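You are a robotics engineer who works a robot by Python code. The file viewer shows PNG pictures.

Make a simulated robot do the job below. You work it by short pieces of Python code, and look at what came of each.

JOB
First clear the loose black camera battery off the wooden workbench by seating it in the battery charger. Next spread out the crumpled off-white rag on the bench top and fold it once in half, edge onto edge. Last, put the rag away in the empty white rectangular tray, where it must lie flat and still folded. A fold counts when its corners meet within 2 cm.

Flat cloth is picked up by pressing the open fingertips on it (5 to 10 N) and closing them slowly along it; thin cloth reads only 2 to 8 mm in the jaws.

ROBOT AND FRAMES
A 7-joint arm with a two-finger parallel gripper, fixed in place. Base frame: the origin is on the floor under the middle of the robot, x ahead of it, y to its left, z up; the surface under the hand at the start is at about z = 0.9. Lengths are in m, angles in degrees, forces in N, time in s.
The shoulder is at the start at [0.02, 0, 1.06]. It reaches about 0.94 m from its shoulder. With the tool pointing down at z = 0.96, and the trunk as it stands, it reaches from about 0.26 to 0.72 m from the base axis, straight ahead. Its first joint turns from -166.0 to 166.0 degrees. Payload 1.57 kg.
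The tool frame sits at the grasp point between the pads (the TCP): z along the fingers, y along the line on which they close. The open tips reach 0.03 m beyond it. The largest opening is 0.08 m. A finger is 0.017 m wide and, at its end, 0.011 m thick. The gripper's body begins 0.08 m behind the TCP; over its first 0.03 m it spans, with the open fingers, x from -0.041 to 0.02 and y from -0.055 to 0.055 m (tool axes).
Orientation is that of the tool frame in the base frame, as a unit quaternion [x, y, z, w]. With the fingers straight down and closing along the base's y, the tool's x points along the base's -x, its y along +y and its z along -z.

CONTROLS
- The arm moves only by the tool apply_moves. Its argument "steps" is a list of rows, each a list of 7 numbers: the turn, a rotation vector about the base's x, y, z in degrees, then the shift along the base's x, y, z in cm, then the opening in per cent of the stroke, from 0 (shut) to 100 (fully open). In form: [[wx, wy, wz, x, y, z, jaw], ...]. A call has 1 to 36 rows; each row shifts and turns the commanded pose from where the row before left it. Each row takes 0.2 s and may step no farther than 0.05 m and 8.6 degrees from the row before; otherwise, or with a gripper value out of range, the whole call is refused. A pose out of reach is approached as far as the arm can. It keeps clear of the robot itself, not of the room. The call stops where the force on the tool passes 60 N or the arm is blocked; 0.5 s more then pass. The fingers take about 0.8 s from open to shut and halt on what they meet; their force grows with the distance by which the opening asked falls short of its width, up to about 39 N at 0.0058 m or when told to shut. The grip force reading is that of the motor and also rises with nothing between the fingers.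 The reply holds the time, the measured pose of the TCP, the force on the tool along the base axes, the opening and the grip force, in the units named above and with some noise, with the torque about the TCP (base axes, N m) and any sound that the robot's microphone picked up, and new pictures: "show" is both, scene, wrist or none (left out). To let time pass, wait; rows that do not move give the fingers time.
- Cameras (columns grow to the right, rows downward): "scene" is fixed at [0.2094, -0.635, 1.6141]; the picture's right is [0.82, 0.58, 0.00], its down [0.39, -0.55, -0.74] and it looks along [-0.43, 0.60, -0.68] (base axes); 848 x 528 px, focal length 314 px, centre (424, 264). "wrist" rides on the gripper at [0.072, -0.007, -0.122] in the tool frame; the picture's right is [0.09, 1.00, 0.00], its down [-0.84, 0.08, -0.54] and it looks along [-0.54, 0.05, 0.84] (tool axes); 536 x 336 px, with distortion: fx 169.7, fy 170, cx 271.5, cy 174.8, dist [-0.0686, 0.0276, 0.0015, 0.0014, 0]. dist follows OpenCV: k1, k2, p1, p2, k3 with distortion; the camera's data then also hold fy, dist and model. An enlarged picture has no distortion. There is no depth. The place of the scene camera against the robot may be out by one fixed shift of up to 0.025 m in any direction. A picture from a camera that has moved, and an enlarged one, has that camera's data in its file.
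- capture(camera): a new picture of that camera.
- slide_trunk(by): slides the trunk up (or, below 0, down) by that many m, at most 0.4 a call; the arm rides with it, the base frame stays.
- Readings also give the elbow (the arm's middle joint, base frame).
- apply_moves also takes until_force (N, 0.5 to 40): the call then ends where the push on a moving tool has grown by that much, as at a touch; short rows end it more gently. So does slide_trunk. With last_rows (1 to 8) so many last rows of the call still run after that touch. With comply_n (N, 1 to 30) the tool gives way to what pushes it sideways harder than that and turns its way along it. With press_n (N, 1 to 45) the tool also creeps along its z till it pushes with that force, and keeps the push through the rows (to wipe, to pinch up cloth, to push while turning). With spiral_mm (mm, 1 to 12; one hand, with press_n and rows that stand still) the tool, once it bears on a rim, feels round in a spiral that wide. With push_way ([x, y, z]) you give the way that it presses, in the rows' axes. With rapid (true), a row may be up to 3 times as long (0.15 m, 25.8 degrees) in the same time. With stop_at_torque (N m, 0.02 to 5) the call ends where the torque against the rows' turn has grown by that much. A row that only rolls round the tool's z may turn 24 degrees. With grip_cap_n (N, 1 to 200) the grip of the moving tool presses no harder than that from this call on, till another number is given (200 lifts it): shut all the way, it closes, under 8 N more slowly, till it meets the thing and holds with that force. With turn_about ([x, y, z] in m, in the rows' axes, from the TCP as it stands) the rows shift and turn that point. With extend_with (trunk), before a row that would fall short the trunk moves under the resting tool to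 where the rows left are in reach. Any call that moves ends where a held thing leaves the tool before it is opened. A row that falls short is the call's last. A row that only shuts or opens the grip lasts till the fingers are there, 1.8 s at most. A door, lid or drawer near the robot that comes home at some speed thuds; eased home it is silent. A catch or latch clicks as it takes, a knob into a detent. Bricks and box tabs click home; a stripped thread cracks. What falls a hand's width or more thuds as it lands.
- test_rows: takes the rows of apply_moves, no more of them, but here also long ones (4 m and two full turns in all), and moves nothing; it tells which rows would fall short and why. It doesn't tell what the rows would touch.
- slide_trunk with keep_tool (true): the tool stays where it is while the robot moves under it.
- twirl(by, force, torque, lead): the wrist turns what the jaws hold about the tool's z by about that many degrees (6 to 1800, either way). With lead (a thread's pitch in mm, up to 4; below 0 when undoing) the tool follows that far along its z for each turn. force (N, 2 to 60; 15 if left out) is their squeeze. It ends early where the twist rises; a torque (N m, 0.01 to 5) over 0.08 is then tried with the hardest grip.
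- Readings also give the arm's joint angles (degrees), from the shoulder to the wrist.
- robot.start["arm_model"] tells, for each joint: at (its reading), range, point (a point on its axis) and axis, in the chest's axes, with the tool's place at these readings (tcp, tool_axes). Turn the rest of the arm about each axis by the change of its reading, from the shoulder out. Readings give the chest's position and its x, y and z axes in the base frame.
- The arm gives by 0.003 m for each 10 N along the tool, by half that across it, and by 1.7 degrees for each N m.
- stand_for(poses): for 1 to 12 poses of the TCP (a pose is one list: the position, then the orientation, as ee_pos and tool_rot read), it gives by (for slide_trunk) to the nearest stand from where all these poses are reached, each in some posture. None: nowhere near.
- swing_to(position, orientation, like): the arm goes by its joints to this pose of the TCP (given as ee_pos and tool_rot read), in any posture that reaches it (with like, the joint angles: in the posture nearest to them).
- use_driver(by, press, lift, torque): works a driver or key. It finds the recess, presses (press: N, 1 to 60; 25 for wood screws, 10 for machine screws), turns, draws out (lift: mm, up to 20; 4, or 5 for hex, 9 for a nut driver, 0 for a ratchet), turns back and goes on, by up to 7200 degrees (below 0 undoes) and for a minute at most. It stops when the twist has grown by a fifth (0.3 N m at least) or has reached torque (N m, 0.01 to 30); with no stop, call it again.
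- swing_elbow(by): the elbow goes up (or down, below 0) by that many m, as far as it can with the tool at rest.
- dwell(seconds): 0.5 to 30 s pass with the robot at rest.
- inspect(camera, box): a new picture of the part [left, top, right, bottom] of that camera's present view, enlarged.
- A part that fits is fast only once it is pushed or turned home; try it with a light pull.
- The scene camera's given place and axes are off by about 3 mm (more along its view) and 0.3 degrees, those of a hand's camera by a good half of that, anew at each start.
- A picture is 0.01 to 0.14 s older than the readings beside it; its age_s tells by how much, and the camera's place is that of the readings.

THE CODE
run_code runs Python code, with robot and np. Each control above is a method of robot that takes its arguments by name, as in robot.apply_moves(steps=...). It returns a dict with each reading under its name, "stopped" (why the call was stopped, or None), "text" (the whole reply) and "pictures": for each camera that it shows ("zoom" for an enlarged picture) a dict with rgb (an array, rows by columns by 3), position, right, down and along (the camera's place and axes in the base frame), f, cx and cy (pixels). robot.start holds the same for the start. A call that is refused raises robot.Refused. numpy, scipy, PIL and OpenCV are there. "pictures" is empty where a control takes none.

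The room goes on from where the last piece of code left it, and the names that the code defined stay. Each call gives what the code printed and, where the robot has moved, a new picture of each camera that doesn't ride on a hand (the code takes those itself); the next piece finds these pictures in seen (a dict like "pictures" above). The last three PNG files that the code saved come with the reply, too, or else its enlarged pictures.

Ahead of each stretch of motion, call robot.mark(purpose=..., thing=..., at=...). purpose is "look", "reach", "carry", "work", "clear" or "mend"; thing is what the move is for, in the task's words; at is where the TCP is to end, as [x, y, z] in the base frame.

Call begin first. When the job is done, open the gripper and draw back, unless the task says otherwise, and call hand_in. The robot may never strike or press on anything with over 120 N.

Request:
begin()

```text
The code runs in /workdir/runs/start0.
clock: 0.0
ee_pos: [0.4447, 0.1964, 1.1826]
tool_rot: [0.0, 1.0, 0.0, -0.001]
contact_force: [-0.2, 0.1, -0.2]
torque: [-0.04, -0.02, -0.01]
opening: 0.0798
finger_force: 0.0
joint angles: [-26.8, 13.1, -2.5, 82.0, 0.6, 84.9, 24.4]
elbow: [0.1265, 0.0518, 1.4046]
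trunk travel left (down, up): [-0.075, 0.04]
chest position: [-0.001, -0.0003, 1.0592]
chest axes: [[1.0, -0.0002, 0.0], [0.0002, 1.0, 0.0], [0.0, 0.0, 1.0]]
at 0 s; pictures: scene
```

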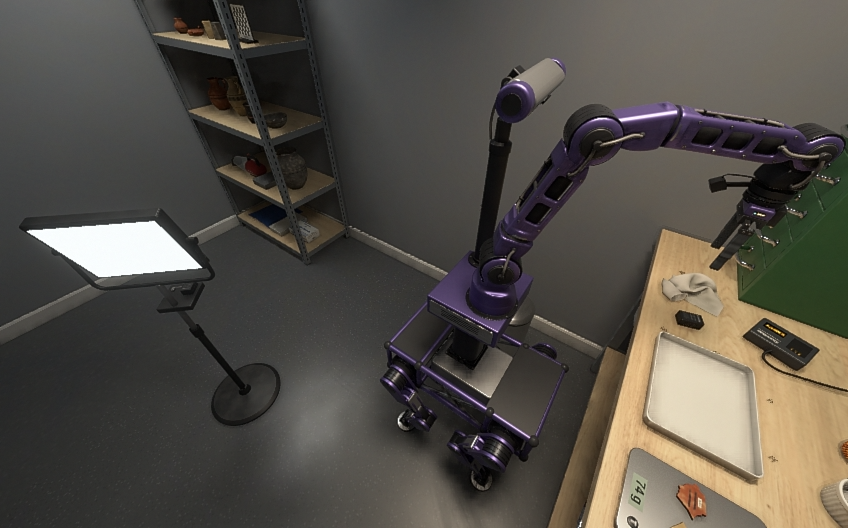

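```python
from PIL import Image
import json
print({k:(v if k not in('pictures',) else None) for k,v in robot.start.items()})
def save(p,name):
    Image.fromarray(p['rgb']).save(name)
w=robot.capture(camera='wrist'); print(w['text'])
W0=w['pictures']['wrist']
print({k:v for k,v in W0.items() if k!='rgb'})
Image.fromarray(W0['rgb']).resize((1072,672),Image.LANCZOS).save('w0.png')
z=robot.inspect(camera='scene',box=[620,220,848,400]); Z0=z['pictures']['zoom']; save(Z0,'z0.png'); print({k:v for k,v in Z0.items() if k!='rgb'},Z0['rgb'].shape)
z=robot.inspect(camera='scene',box=[600,320,848,528]); Z1=z['pictures']['zoom']; save(Z1,'z1.png')
```

```text
{'stopped': None, 'text': 'clock: 0.0\nee_pos: [0.4447, 0.1964, 1.1826]\ntool_rot: [0.0, 1.0, 0.0, -0.001]\ncontact_force: [-0.2, 0.1, -0.2]\ntorque: [-0.04, -0.02, -0.01]\nopening: 0.0798\nfinger_force: 0.0\njoint angles: [-26.8, 13.1, -2.5, 82.0, 0.6, 84.9, 24.4]\nelbow: [0.1265, 0.0518, 1.4046]\ntrunk travel left (down, up): [-0.075, 0.04]\nchest position: [-0.001, -0.0003, 1.0592]\nchest axes: [[1.0, -0.0002, 0.0], [0.0002, 1.0, 0.0], [0.0, 0.0, 1.0]]', 'clock': 0.0, 'ee_pos': [0.4447, 0.1964, 1.1826], 'tool_rot': [0.0, 1.0, 0.0, -0.001], 'contact_force': [-0.2, 0.1, -0.2], 'torque': [-0.04, -0.02, -0.01], 'opening': 0.0798, 'finger_force': 0.0, 'joint angles': [-26.8, 13.1, -2.5, 82.0, 0.6, 84.9, 24.4], 'elbow': [0.1265, 0.0518, 1.4046], 'trunk travel left (down, up)': [-0.075, 0.04], 'chest position': [-0.001, -0.0003, 1.0592], 'chest axes': [[1.0, -0.0002, 0.0], [0.0002, 1.0, 0.0], [0.0, 0.0, 1.0]], 'pictures': None, 'arm_model': {'at': [-26.82, 13.08, -2.5, 82.04, 0.57, 84.89, 24.35], 'range': [[-164.0, 164.0], [-84.0, 118.0], [-147.0, 147.0], [2.0, 147.0], [-164.0, 164.0], [-115.0, 115.0], [-172.0, 172.0]], 'point': [[0.02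, 0.0, -0.15], [0.02, 0.0, 0.0], [0.0418, 0.011, 0.1052], [0.1247, 0.0512, 0.3425], [0.2291, 0.0988, 0.3684], [0.4451, 0.1965, 0.3472], [0.4451, 0.1965, 0.2772]], 'axis': [[0.0, 0.0, -1.0], [-0.4512, 0.8924, 0.0], [0.202, 0.1021, 0.974], [-0.4129, 0.9107, -0.0099], [0.9075, 0.4105, -0.0891], [-0.4121, 0.9111, 0.0], [0.0, 0.0, -1.0]], 'slides': [False, False, False, False, False, False, False], 'tcp': [0.4451, 0.1965, 0.1222], 'tool_axes': [[-1.0, 0.0002, 0.0], [0.0002, 1.0, 0.0], [0.0, 0.0, -1.0]]}}
taken
{'position': array([0.3736, 0.1874, 1.3044]), 'right': array([-0.0917,  0.9958, -0.0011]), 'down': array([0.8366, 0.0776, 0.5423]), 'along': array([ 0.5401,  0.0488, -0.8402]), 'f': 169.7, 'cx': 271.5, 'cy': 174.8, 'fy': 170.0, 'dist': array([-0.0686,  0.0276,  0.0015,  0.0014,  0.    ]), 'model': 'radial', 'age_s': 0.034}
{'position': array([ 0.2094, -0.635 ,  1.6141]), 'right': array([0.8156, 0.5786, 0.    ]), 'down': array([ 0.3918, -0.5523, -0.7359]), 'along': array([-0.4258,  0.6002, -0.6771]), 'f': 920.4, 'cx': -395.7, 'cy': 129.1, 'age_s': 0.041} (528, 848, 3)
at 0 s; pictures: w0.png, z0.png, z1.png
```

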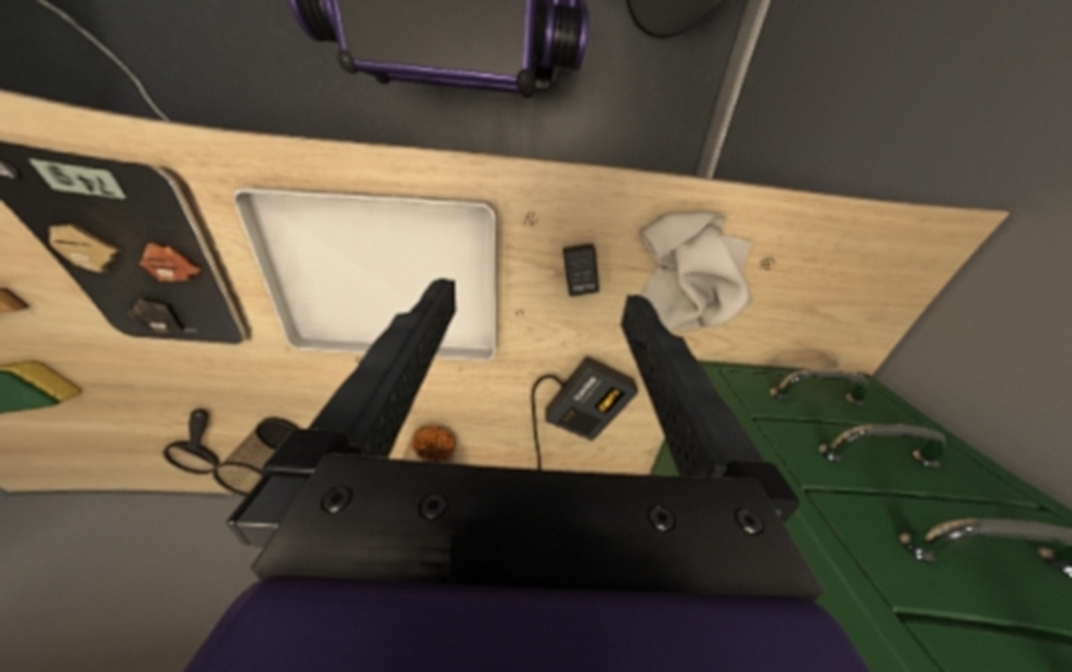

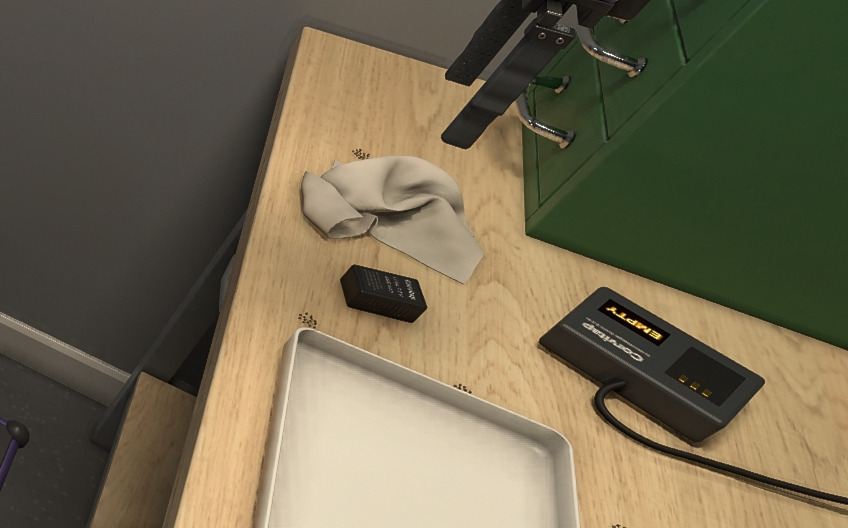

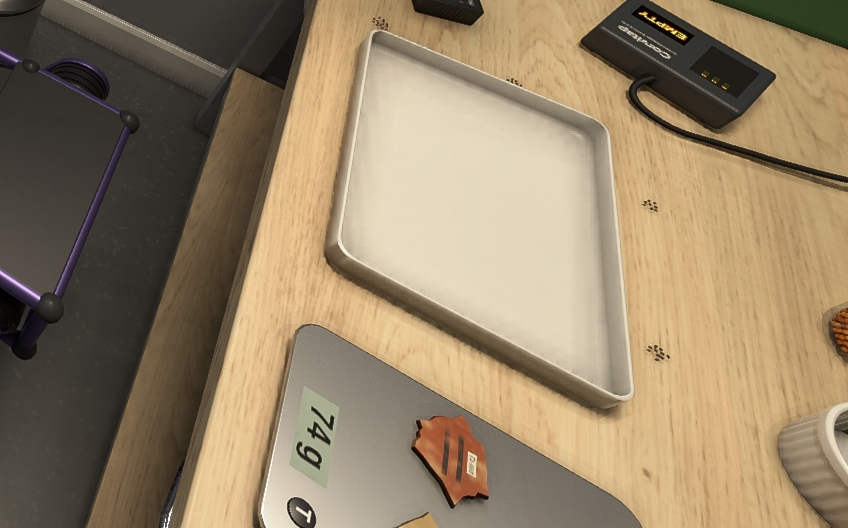

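```python
z=robot.inspect(camera='scene',box=[738,305,828,375]); Zc=z['pictures']['zoom']; save(Zc,'z0.png')
z=robot.inspect(camera='scene',box=[660,295,720,340]); Zb=z['pictures']['zoom']; save(Zb,'z1.png')
z=robot.inspect(camera='wrist',box=[235,100,395,230]); Zw=z['pictures']['zoom']; save(Zw,'z2.png')
for p in (Zc,Zb,Zw): print({k:v for k,v in p.items() if k!='rgb'},p['rgb'].shape)
```

```text
{'position': array([ 0.2094, -0.635 ,  1.6141]), 'right': array([0.8156, 0.5786, 0.    ]), 'down': array([ 0.3918, -0.5523, -0.7359]), 'along': array([-0.4258,  0.6002, -0.6771]), 'f': 2366.9, 'cx': -2283.9, 'cy': -309.3, 'age_s': 0.041} (528, 848, 3)
{'position': array([ 0.2094, -0.635 ,  1.6141]), 'right': array([0.8156, 0.5786, 0.    ]), 'down': array([ 0.3918, -0.5523, -0.7359]), 'along': array([-0.4258,  0.6002, -0.6771]), 'f': 3681.8, 'cx': -2697.1, 'cy': -363.7, 'age_s': 0.041} (528, 848, 3)
{'position': array([0.3736, 0.1874, 1.3044]), 'right': array([-0.0917,  0.9958, -0.0011]), 'down': array([0.8366, 0.0776, 0.5423]), 'along': array([ 0.5401,  0.0488, -0.8402]), 'f': 419.1, 'cx': 155.8, 'cy': 191.7, 'age_s': 0.034} (332, 536, 3)
at 0 s; pictures: z0.png, z1.png, z2.png
```

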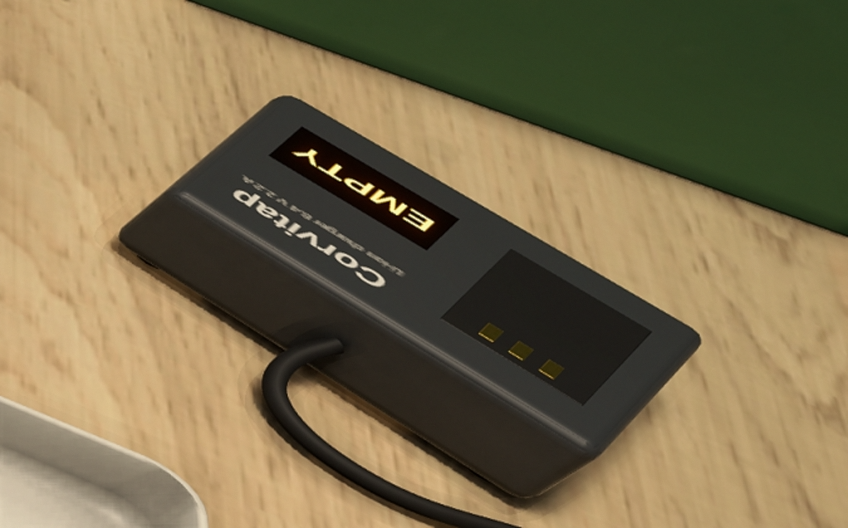

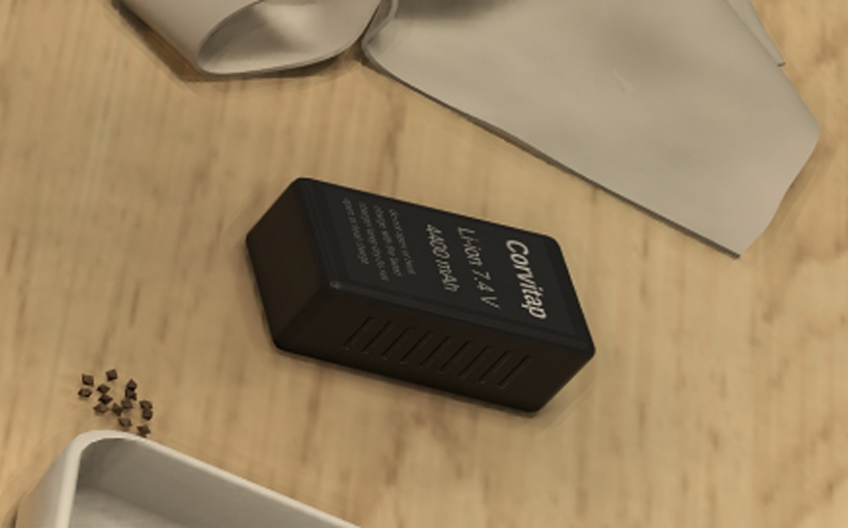

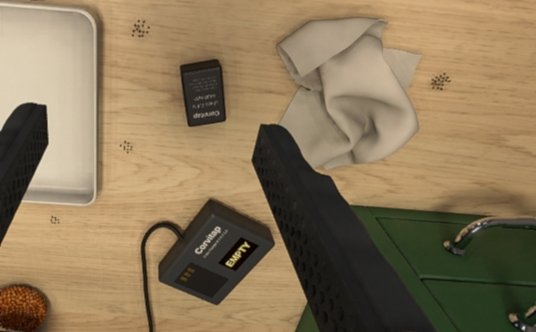

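```python
z=robot.inspect(camera='wrist',box=[265,172,325,226]); Zwc=z['pictures']['zoom']
z=robot.inspect(camera='wrist',box=[270,115,312,155]); Zwb=z['pictures']['zoom']
def up(p,name,s=2):
    im=Image.fromarray(p['rgb']); im.resize((im.width*s,im.height*s),Image.LANCZOS).save(name)
def enh(p,name,s=2,g=0.5):
    a=(255*(p['rgb']/255.)**g).astype(np.uint8)
    im=Image.fromarray(a); im.resize((im.width*s,im.height*s),Image.LANCZOS).save(name)
enh(Zwc,'z0.png'); enh(Zwb,'z1.png'); enh(Zc,'z2.png',2,0.5)
for p in (Zwc,Zwb): print({k:v for k,v in p.items() if k!='rgb'},p['rgb'].shape)
```

```text
{'position': array([0.3736, 0.1874, 1.3044]), 'right': array([-0.0917,  0.9958, -0.0011]), 'down': array([0.8366, 0.0776, 0.5423]), 'along': array([ 0.5401,  0.0488, -0.8402]), 'f': 1033.9, 'cx': 123.5, 'cy': 17.4, 'age_s': 0.034} (332, 536, 3)
{'position': array([0.3736, 0.1874, 1.3044]), 'right': array([-0.0917,  0.9958, -0.0011]), 'down': array([0.8366, 0.0776, 0.5423]), 'along': array([ 0.5401,  0.0488, -0.8402]), 'f': 1383.4, 'cx': 107.0, 'cy': 492.9, 'age_s': 0.034} (332, 536, 3)
at 0 s; pictures: z0.png, z1.png, z2.png
```

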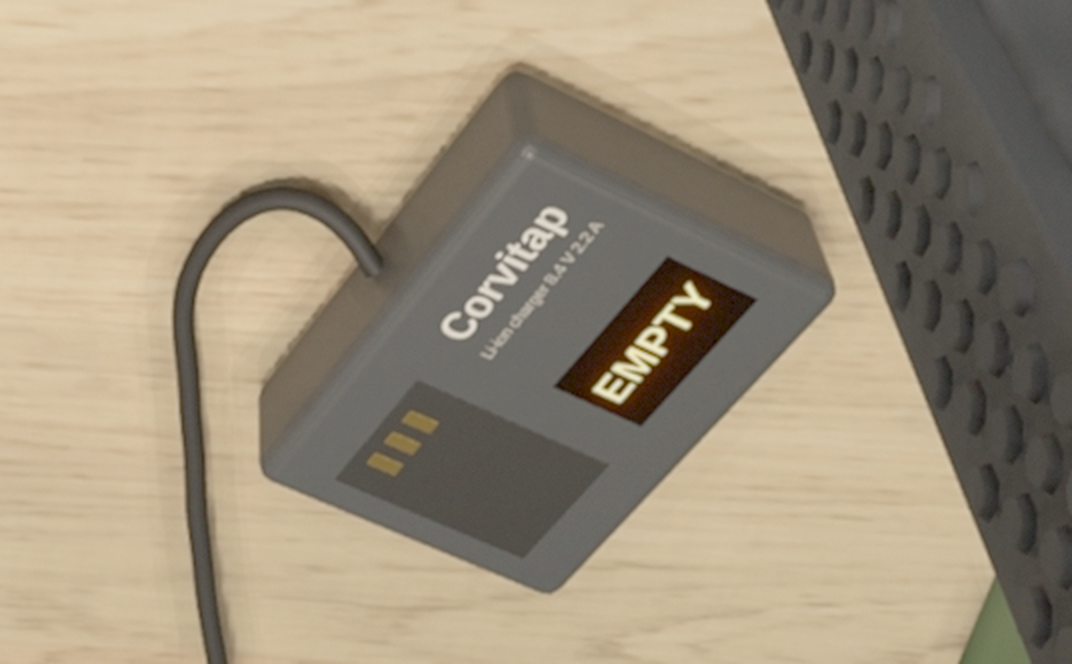

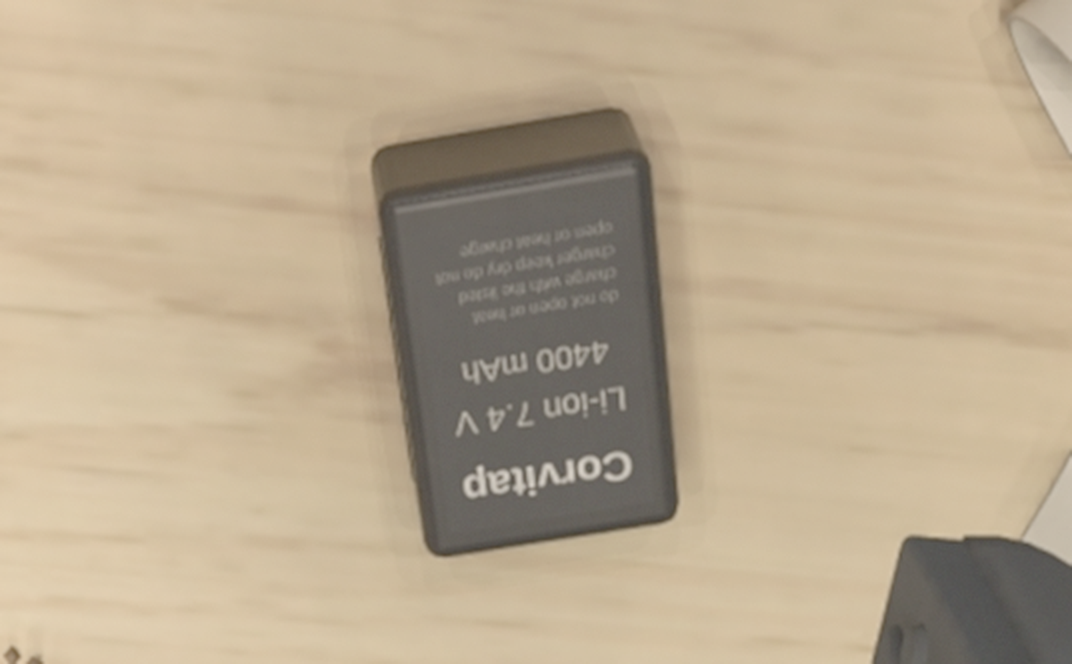

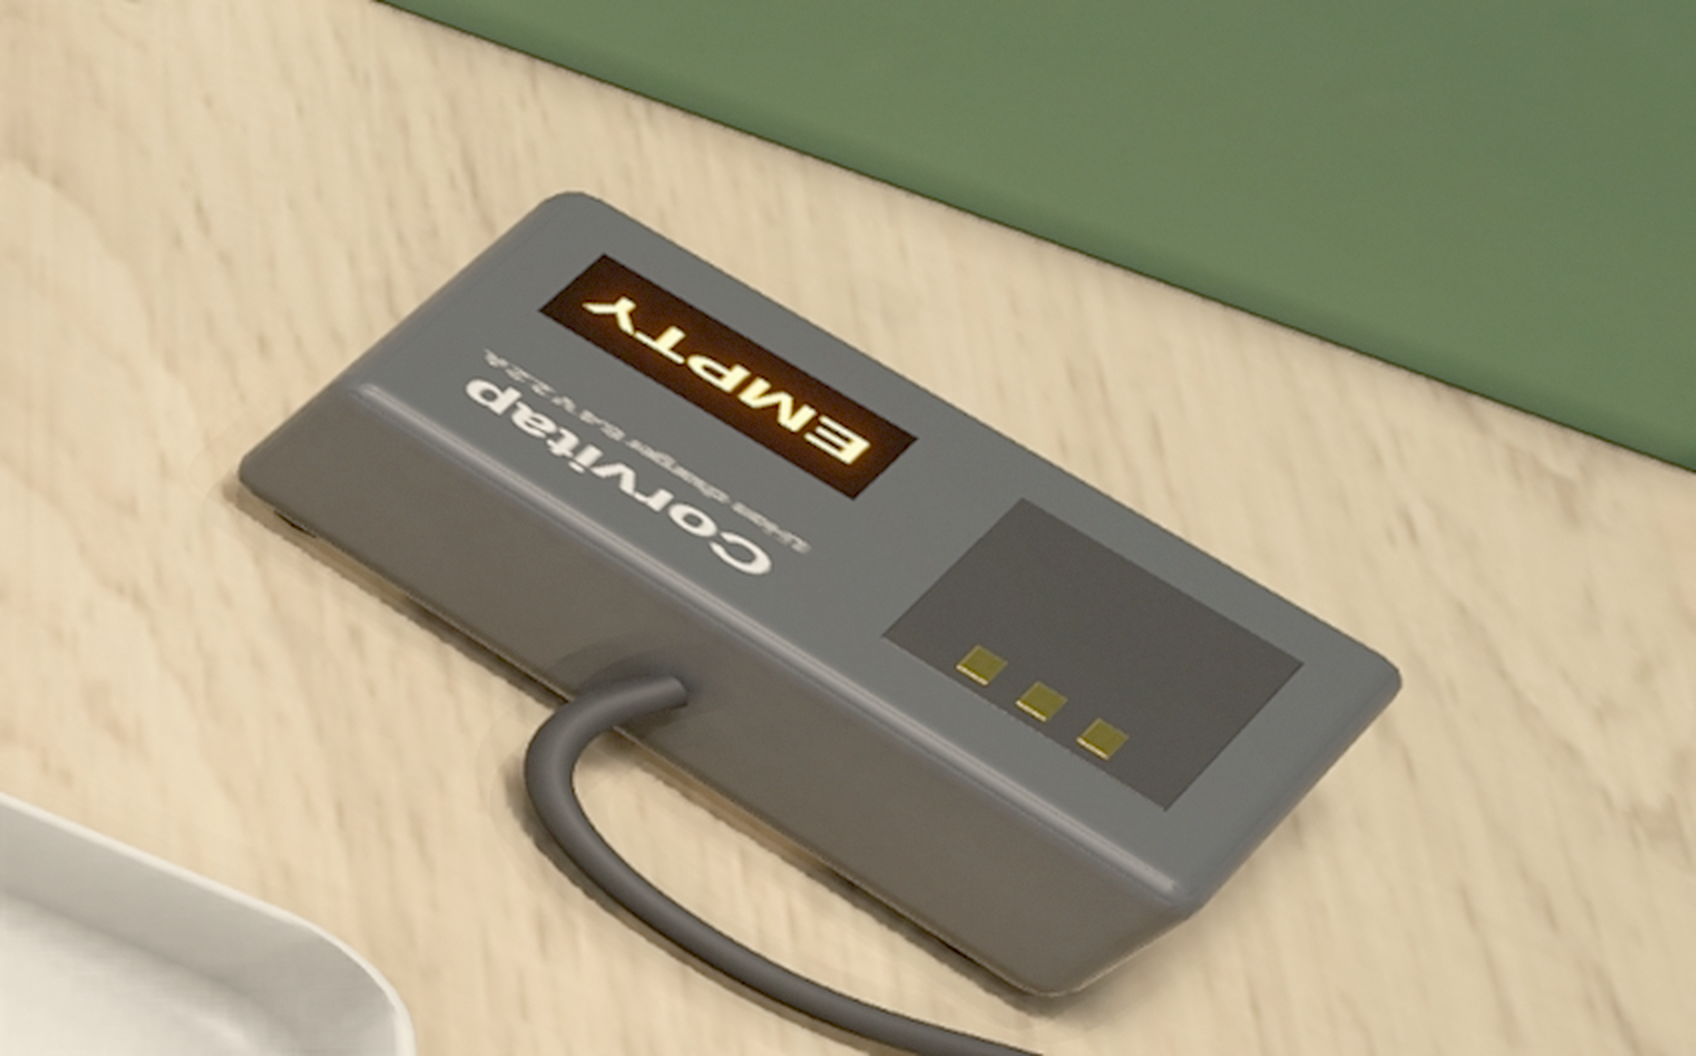

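```python
import cv2
from scipy.spatial.transform import Rotation as R
def ray(p,u,v):
    if 'dist' in p and p.get('dist') is not None:
        K=np.array([[p['f'],0,p['cx']],[0,p.get('fy',p['f']),p['cy']],[0,0,1]])
        x,y=cv2.undistortPointsIter(np.array([[[u,v]]],float),K,np.array(p['dist'],float),None,None,(3,100,1e-9))[0,0]
    else:
        x=(u-p['cx'])/p['f']; y=(v-p['cy'])/p['f']
    d=np.array(p['along'])+x*np.array(p['right'])+y*np.array(p['down'])
    return np.array(p['position'],float),d/np.linalg.norm(d)
def onz(p,u,v,z):
    o,d=ray(p,u,v); return o+d*(z-o[2])/d[2]
def tri(*obs):
    A=np.zeros((3,3));b=np.zeros(3);rs=[]
    for p,u,v in obs:
        o,d=ray(p,u,v); M=np.eye(3)-np.outer(d,d); A+=M;b+=M@o; rs.append((o,M))
    X=np.linalg.solve(A,b)
    return X,[np.round(M@(X-o),4) for o,M in rs]
def proj(p,X):
    X=np.atleast_2d(X)-np.array(p['position'])
    x=X@np.array(p['right']);y=X@np.array(p['down']);z=X@np.array(p['along'])
    x=x/z;y=y/z
    if 'dist' in p and p.get('dist') is not None:
        k1,k2,p1,p2,k3=p['dist']; r2=x*x+y*y; k=1+k1*r2+k2*r2*r2+k3*r2**3
        x,y=x*k+2*p1*x*y+p2*(r2+2*x*x), y*k+p1*(r2+2*y*y)+2*p2*x*y
    return np.c_[p['cx']+p['f']*x,p['cy']+p.get('fy',p['f'])*y]
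np.set_printoptions(precision=4,suppress=True)
pairs={'bayA':((416,380),(882,635)),'bayB':((336,479),(1167,810)),'bayC':((524,558),(1304,663)),'bayD':((609,464),(1023,498)),
'dispA':((669,256),(538,311)),'dispB':((757,299),(604,254)),'dispC':((641,427),(918,438)),'dispD':((555,385),(855,499)),
'c1':((421,422),(981,663)),'c2':((403,443),(1041,699)),'c3':((385,464),(1103,737))}
for k,(a,b) in pairs.items():
    X,r=tri((Zwc,a[0]/2,a[1]/2),(Zc,b[0]/2,b[1]/2)); print(k,X,r[0])
for k,(a,b) in {'b1':((385,200),(332,288)),'b2':((645,152),(302,181)),'b3':((675,515),(553,240)),'b4':((432,553),(594,350))}.items():
    X,r=tri((Zwb,a[0]/2,a[1]/2),(Zb,b[0],b[1])); print(k,X,r[0])
for k,(a,b) in {'dots1':((141,28),(307,320)),'dots2':((440,81),(361,154)),'dots3':((126,146),(462,388))}.items():
    X,r=tri((Zw,*a),(Z0,*b)); print(k,X,r[0])
```

```text
bayA [0.7059 0.2583 0.9238] [-0.0049 -0.0008 -0.0045]
bayB [0.74   0.2426 0.9242] [-0.0048 -0.001  -0.0049]
bayC [0.7636 0.294  0.9236] [-0.0048 -0.0012 -0.0054]
bayD [0.7299 0.3102 0.9226] [-0.0049 -0.001  -0.005 ]
dispA [0.6651 0.3131 0.9206] [-0.005  -0.0007 -0.0041]
dispB [0.6759 0.3364 0.9206] [-0.005  -0.0007 -0.0043]
dispC [0.7167 0.3158 0.9226] [-0.005 -0.001 -0.005]
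dispD [0.7059 0.2926 0.9223] [-0.0047 -0.0008 -0.0045]
c1 [0.719  0.2613 0.9239] [-0.005  -0.0009 -0.0048]
c2 [0.726  0.2577 0.9243] [-0.0049 -0.001  -0.0049]
c3 [0.7333 0.2541 0.9245] [-0.0049 -0.001  -0.0049]
b1 [0.4886 0.2229 0.907 ] [-0.0033  0.0003 -0.001 ]
b2 [0.48   0.2595 0.9043] [-0.0025  0.0002 -0.0006]
b3 [0.5325 0.2734 0.9054] [-0.004   0.0001 -0.0016]
b4 [0.5407 0.2365 0.9087] [-0.0041  0.0001 -0.0018]
dots1 [0.4571 0.1811 0.8843] [-0.0029  0.0003 -0.0006]
dots2 [0.4845 0.498  0.87  ] [-0.0024  0.0003 -0.0004]
dots3 [0.5785 0.1734 0.8898] [-0.004 -0.    -0.002]
at 0 s; pictures: none, as the robot has not moved
```

```python
z=robot.inspect(camera='scene',box=[700,215,770,275]); Zf=z['pictures']['zoom']
from PIL import ImageDraw
def draw(p,pts,name,s=1,g=0.6,lines=None):
    a=(255*(p['rgb']/255.)**g).astype(np.uint8)
    im=Image.fromarray(a); im=im.resize((im.width*s,im.height*s),Image.LANCZOS); d=ImageDraw.Draw(im)
    if len(pts):
        for u,v in proj(p,pts)*s: d.ellipse([u-2,v-2,u+2,v+2],fill=(255,0,0))
    for L in lines or []:
        q=proj(p,np.array(L))*s; d.line([tuple(x) for x in q],fill=(0,255,0),width=1)
    im.save(name)
T=np.array([0.4447,0.1964,1.1826])
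pts=[T+[sx*0.0085,sy*yy,-0.03] for sx in(-1,1) for sy in(-1,1) for yy in (0.04,0.051)]
draw(Zf,pts,'z0.png',2,0.5)
print(proj(Zf,pts)*2)
```

```text
[[513.1135 793.5611]
 [511.3273 841.9269]
 [525.144  467.8104]
 [526.677  426.3011]
 [679.5228 846.6358]
 [679.3402 896.0361]
 [680.752  514.1794]
 [680.9085 471.8485]]
at 0 s; pictures: z0.png
```

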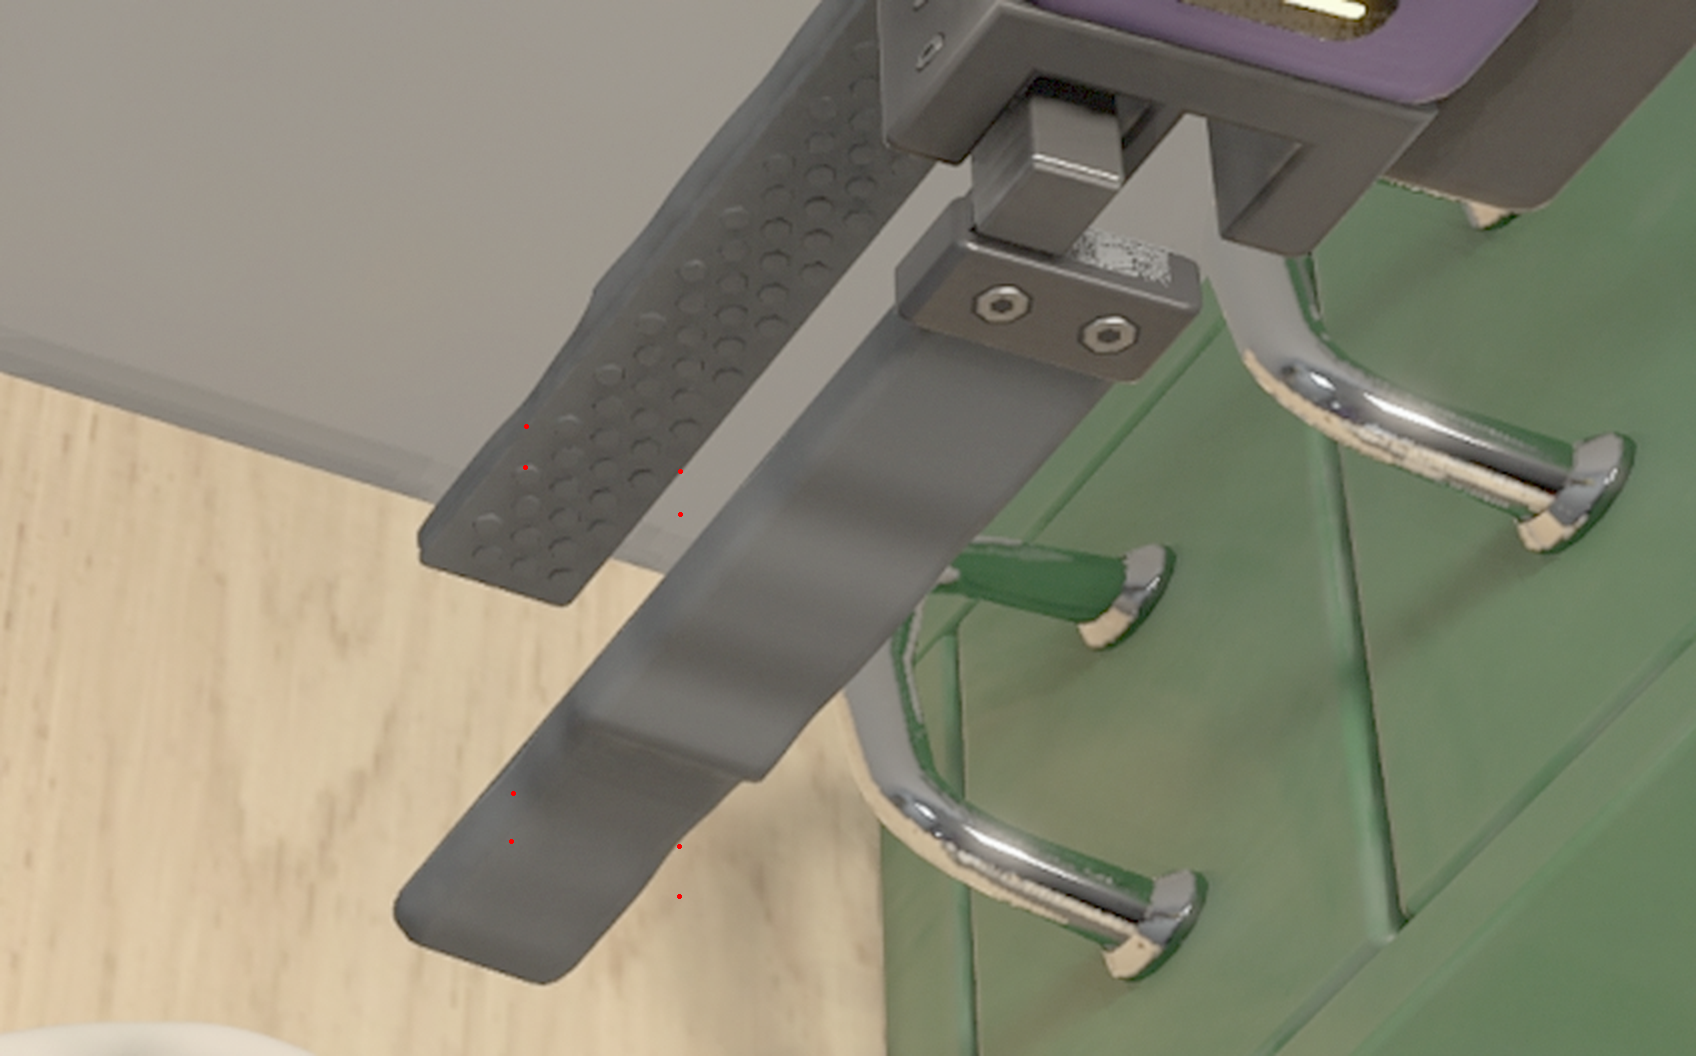

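```python
from scipy.optimize import least_squares
def adj(p,sh,rv=(0,0,0)):
    q=dict(p); Rm=R.from_rotvec(rv).as_matrix()
    q['position']=np.array(p['position'])+sh
    for k in('right','down','along'): q[k]=Rm@np.array(p[k])
    return q
obs=[((Zwc,a[0]/2,a[1]/2),(Zc,b[0]/2,b[1]/2),'top') for a,b in list(pairs.values())[:8]]
obs+=[((Zw,*a),(Z0,*b),'tab') for a,b in [((141,28),(307,320)),((440,81),(361,154)),((126,146),(462,388))]]
fing=[(T+[-0.0085,0.04,-0.03],(420,563)),(T+[0.0085,0.04,-0.03],(570,606)),(T+[-0.0085,-0.051,-0.03],(400,938)),(T+[0.0085,-0.051,-0.03],(562,990))]
def res(x,show=False):
    sh=x[:3];rv=x[3:6];sw=x[6:9];rw=x[9:12];ztop,ztab=x[12:14]
    r=[]
    for (pw,u,v),(ps,a,b),k in obs:
        zz=ztop if k=='top' else ztab
        X=onz(adj(pw,sw,rw),u,v,zz);Y=onz(adj(ps,sh,rv),a,b,zz)
        r+=list((X-Y)[:2]/(0.0007 if k=='top' else 0.002))
        if show: print(X,Y)
    for X,uv in fing:
        r+=list((proj(adj(Zf,sh,rv),X)[0]*2-uv)/10)
    r+=list(sh/0.015)+list(rv/np.radians(0.25))+list(sw/0.0015)+list(rw/np.radians(0.15))
    return np.array(r)
s=least_squares(res,np.r_[np.zeros(12),0.93,0.9]); print(s.x,s.cost); res(s.x,True)
print(np.sqrt(np.diag(np.linalg.inv(s.jac.T@s.jac))))
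SH=s.x[:3];RV=s.x[3:6]
```

```text
[ 0.0035  0.0026  0.0131  0.0026 -0.0005  0.0001  0.0005 -0.0001 -0.
 -0.0004 -0.0002 -0.0002  0.9382  0.9054] 3.6098354128627017
[0.7026 0.257  0.9382] [0.7025 0.2577 0.9382]
[0.7365 0.2419 0.9382] [0.7365 0.2419 0.9382]
[0.7594 0.2922 0.9382] [0.7593 0.2916 0.9382]
[0.7253 0.3074 0.9382] [0.7253 0.3072 0.9382]
[0.6601 0.3089 0.9382] [0.6601 0.3088 0.9382]
[0.6707 0.3316 0.9382] [0.6706 0.3316 0.9382]
[0.7125 0.3128 0.9382] [0.7121 0.3128 0.9382]
[0.7011 0.29   0.9382] [0.7017 0.2901 0.9382]
[0.4563 0.1808 0.9054] [0.4559 0.1787 0.9054]
[0.4784 0.4722 0.9054] [0.4787 0.4727 0.9054]
[0.5762 0.1736 0.9054] [0.5772 0.1754 0.9054]
[0.0042 0.0083 0.0066 0.0031 0.0031 0.0033 0.0012 0.0015 0.0013 0.0025
 0.0022 0.0024 0.0037 0.0039]
at 0 s; pictures: none, as the robot has not moved
```

```python
def S(p): return adj(p,SH,RV)
for k,(a,b) in {'b1':((385,200),(332,288)),'b2':((645,152),(302,181)),'b3':((675,515),(553,240)),'b4':((432,553),(594,350))}.items():
    X,r=tri((Zwb,a[0]/2,a[1]/2),(S(Zb),b[0],b[1])); print(k,X,r[0])
def ortho(p,z,x0,x1,y0,y1,res=0.001,grid=0.05,g=0.8,name=None):
    # picture: up = +x, left = +y
    xs=np.arange(x1,x0,-res); ys=np.arange(y1,y0,-res)
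    Y,X=np.meshgrid(ys,xs); P=np.c_[X.ravel(),Y.ravel(),np.full(X.size,z)]
    uv=proj(p,P).reshape(X.shape+(2,)).astype(np.float32)
    im=cv2.remap(np.ascontiguousarray(p['rgb']),uv[...,0]-0.5*0,uv[...,1]-0.5*0,cv2.INTER_CUBIC)
    im=(255*(im/255.)**g).astype(np.uint8)
    I=Image.fromarray(im); d=ImageDraw.Draw(I,'RGBA')
    if grid:
        for x in np.arange(np.ceil(x0/grid)*grid,x1,grid):
            v=(x1-x)/res; d.line([(0,v),(I.width,v)],fill=(0,0,255,70)); d.text((2,v+1),'x%.2f'%x,fill=(255,0,0,255))
        for y in np.arange(np.ceil(y0/grid)*grid,y1,grid):
            u=(y1-y)/res; d.line([(u,0),(u,I.height)],fill=(0,0,255,70)); d.text((u+2,2),'y%.2f'%y,fill=(255,0,0,255))
    if name: I.save(name)
    return I
ortho(W0,0.903,0.3,0.95,-0.45,0.85,0.001,name='z0.png')
ortho(S(Z0),0.903,0.3,0.95,-0.1,0.85,0.001,name='z1.png')
enh(Zb,'z2.png',2,0.45)
```

```text
b1 [0.4866 0.2209 0.9269] [ 0.0003 -0.      0.0001]
b2 [0.4777 0.2554 0.9259] [ 0.0009 -0.0001  0.0002]
b3 [0.529  0.2691 0.9262] [ 0.0002 -0.      0.0001]
b4 [0.5375 0.2343 0.9278] [ 0.0002 -0.      0.0001]
at 0 s; pictures: z0.png, z1.png, z2.png
```

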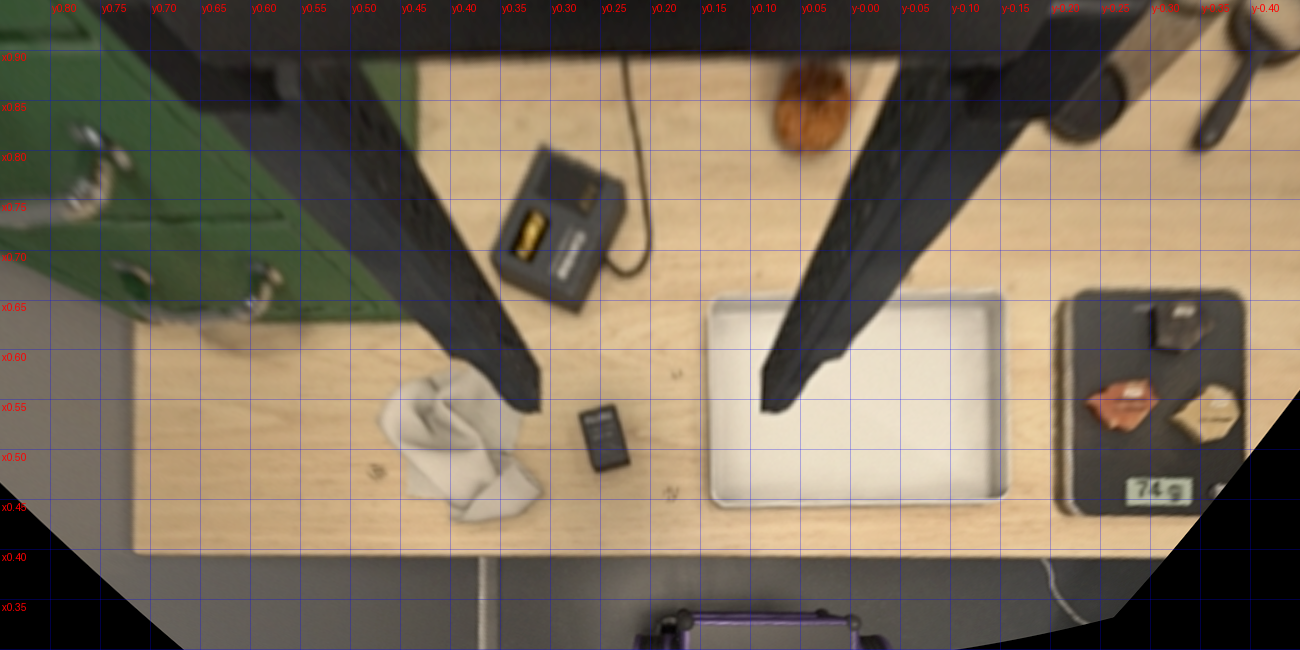

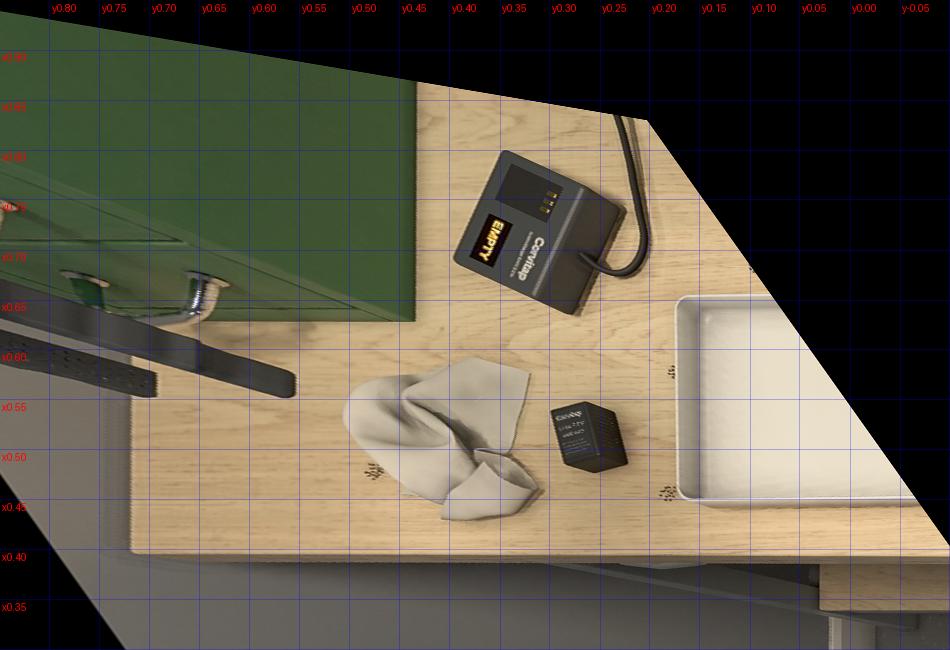

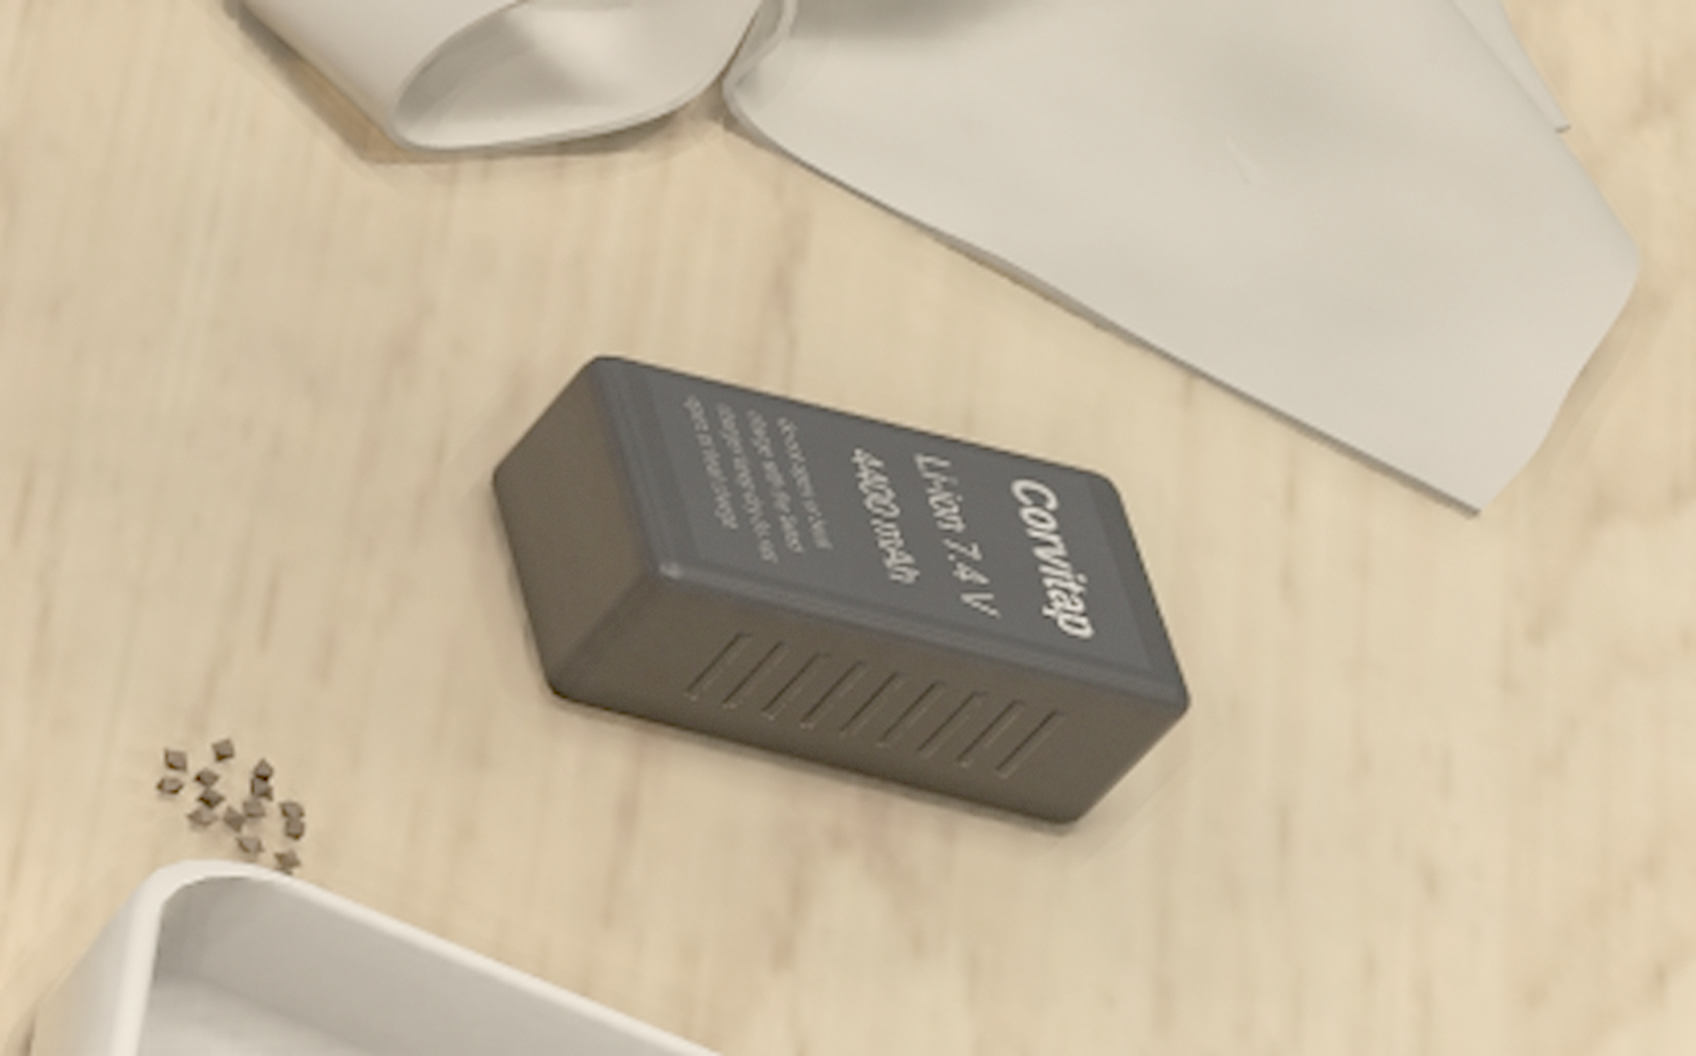

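```python
def ori(phi,t=0,roll=0):
    p=np.radians(phi);t=np.radians(t);d=np.array([np.cos(p),np.sin(p),0]);up_=np.array([0,0,1.])
    z=-np.cos(t)*up_+np.sin(t)*d; x=np.cos(t)*d+np.sin(t)*up_
    return R.from_matrix(np.c_[x,np.cross(z,x),z])*R.from_rotvec([np.radians(roll),0,0])
cur={'p':np.array(robot.start['ee_pos']),'R':R.from_quat(robot.start['tool_rot']),'jaw':100.}
def longrows(wps,p0=None,R0=None):
    p=cur['p'] if p0 is None else p0; Q=cur['R'] if R0 is None else R0; rows=[]
    for q,Rq in wps:
        rows.append(list(np.degrees((Rq*Q.inv()).as_rotvec()))+list((np.array(q)-p)*100)+[cur['jaw']]); p=np.array(q);Q=Rq
    return [[float(a) for a in r] for r in rows]
Gb=np.array([0.5077,0.245,0.918]); Gc=np.array([0.731,0.2746,0.952])
for t in (20,25,30,35):
    Ra=ori(194.8,t);Rb=ori(65.7,t)
    pa=Gb-0.022*Ra.apply([0,0,1]);pb=Gc-0.022*Rb.apply([0,0,1])
    wps=[(pa-0.07*Ra.apply([0,0,1]),Ra),(pa,Ra),(pa+[0,0,0.07],Ra),((pa+pb)/2+[0,0,0.07],ori(130,t)),(pb+[0,0,0.04],Rb),(pb-[0,0,0.01],Rb)]
    print(t,robot.test_rows(steps=longrows(wps))['text'])
    print(robot.stand_for(poses=[list(map(float,np.r_[q,Q.as_quat()])) for q,Q in wps])['text'])
```

```text
20 would fall short: row 5 (row 5: the arm is stretched; short by 0.033 m and 19.0 degrees; another posture of the arm reaches the last pose; with extend_with the robot looks for a place from which the rows are in reach)
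by: None
25 every row is in reach
by: None
30 would fall short: row 1 (row 1: joint 6 at its end (1 is at the shoulder); short by 0.009 m and 1.0 degrees; another posture of the arm reaches the last pose; with extend_with the robot looks for a place from which the rows are in reach)
by: None
35 would fall short: row 1, 2, 3, 4, 5 (row 1: joint 6 at its end (1 is at the shoulder); short by 0.039 m and 6.0 degrees; another posture of the arm reaches the last pose; with extend_with the robot looks for a place from which the rows are in reach)
by: None
at 0 s; pictures: scene
```

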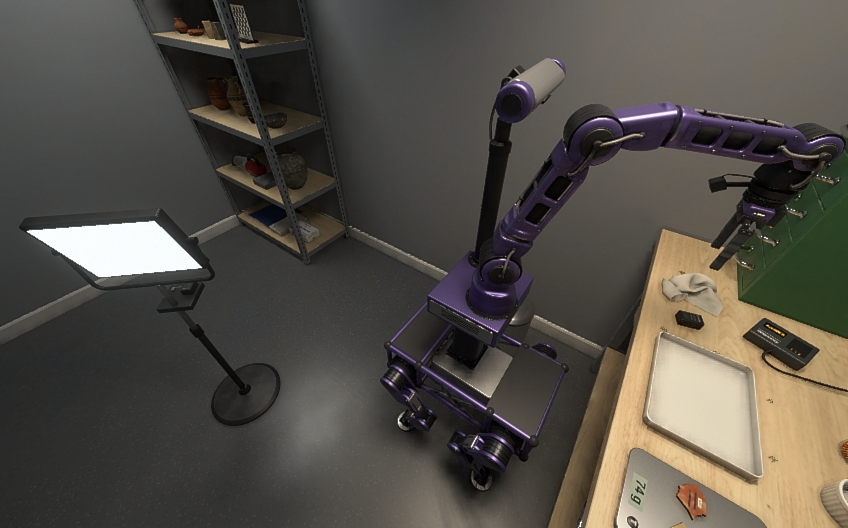

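```python
AM=robot.start['arm_model']
def fk(q,chest=np.array([-0.001,-0.0003,1.0592]),full=False):
    Rm=np.eye(3);t=np.zeros(3);pts=[]
    for i in range(7):
        a=np.array(AM['axis'][i]);p=np.array(AM['point'][i]);pts.append(Rm@p+t+chest)
        Ri=R.from_rotvec(a/np.linalg.norm(a)*np.radians(q[i]-AM['at'][i])).as_matrix()
        t=t+Rm@(p-Ri@p);Rm=Rm@Ri
    P=Rm@np.array(AM['tcp'])+t+chest; Q=R.from_matrix(Rm@np.array(AM['tool_axes']).T)
    return (P,Q,pts) if full else (P,Q)
rng=np.array(AM['range'])
def ik(p,Q,q0):
    def f(q):
        P,Rq=fk(q); return np.r_[(P-p)*1000,np.degrees((Rq*Q.inv()).as_rotvec())*3,(q-q0)*0.01]
    s=least_squares(f,np.clip(q0,rng[:,0]+.1,rng[:,1]-.1),bounds=(rng[:,0],rng[:,1])); return s.x,np.linalg.norm(s.fun[:6])
for t in (24,26,28):
    Ra=ori(194.8,t);Rb=ori(65.7,t)
    pa=Gb-0.022*Ra.apply([0,0,1]);pb=Gc-0.022*Rb.apply([0,0,1])
    wps=[(pa-0.06*Ra.apply([0,0,1]),Ra),(pa,Ra),(pa+[0,0,0.05],Ra),((pa+pb)/2+[0,0,0.06],ori(130,t)),(pb+[0,0,0.03],Rb),(pb-[0,0,0.01],Rb)]
    q=np.array(AM['at'])
    for p,Q in wps:
        q,e=ik(p,Q,q); print(t,np.round(q),round(e,2))
    print(t,robot.test_rows(steps=longrows(wps))['text'])
```

```text
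24 [-24.  56.   2.  45.   3. 103.  10.] 0.01
24 [-24.  53.   2.  60.   3.  91.  10.] 0.0
24 [-24.  50.   2.  57.   3.  97.  10.] 0.0
24 [-15.  63.   3.  28.  20.  98.  68.] 0.01
24 [-16.  67.  -5.  22.  24.  76. 127.] 0.0
24 [-16.  66.  -5.  31.  24.  69. 124.] 0.0
24 every row is in reach
26 [-24.  59.   2.  40.   3. 107.  11.] 0.01
26 [-24.  55.   2.  57.   3.  94.  10.] 0.0
26 [-24.  52.   2.  54.   3. 100.  11.] 0.0
26 [-14.  65.   4.  25.  20. 100.  68.] 0.01
26 [-16.  64.  -5.  29.  26.  72. 124.] 0.0
26 [-16.  64.  -5.  35.  27.  66. 121.] 0.0
26 every row is in reach
28 [-24.  63.   2.  33.   3. 111.  11.] 0.01
28 [-24.  57.   2.  54.   3.  97.  10.] 0.0
28 [-24.  54.   2.  51.   3. 103.  11.] 0.0
28 [-14.  67.   6.  22.  21. 102.  69.] 0.01
28 [-16.  62.  -5.  34.  28.  68. 122.] 0.0
28 [-16.  62.  -4.  39.  29.  63. 119.] 0.0
28 every row is in reach
at 0 s; pictures: scene
```

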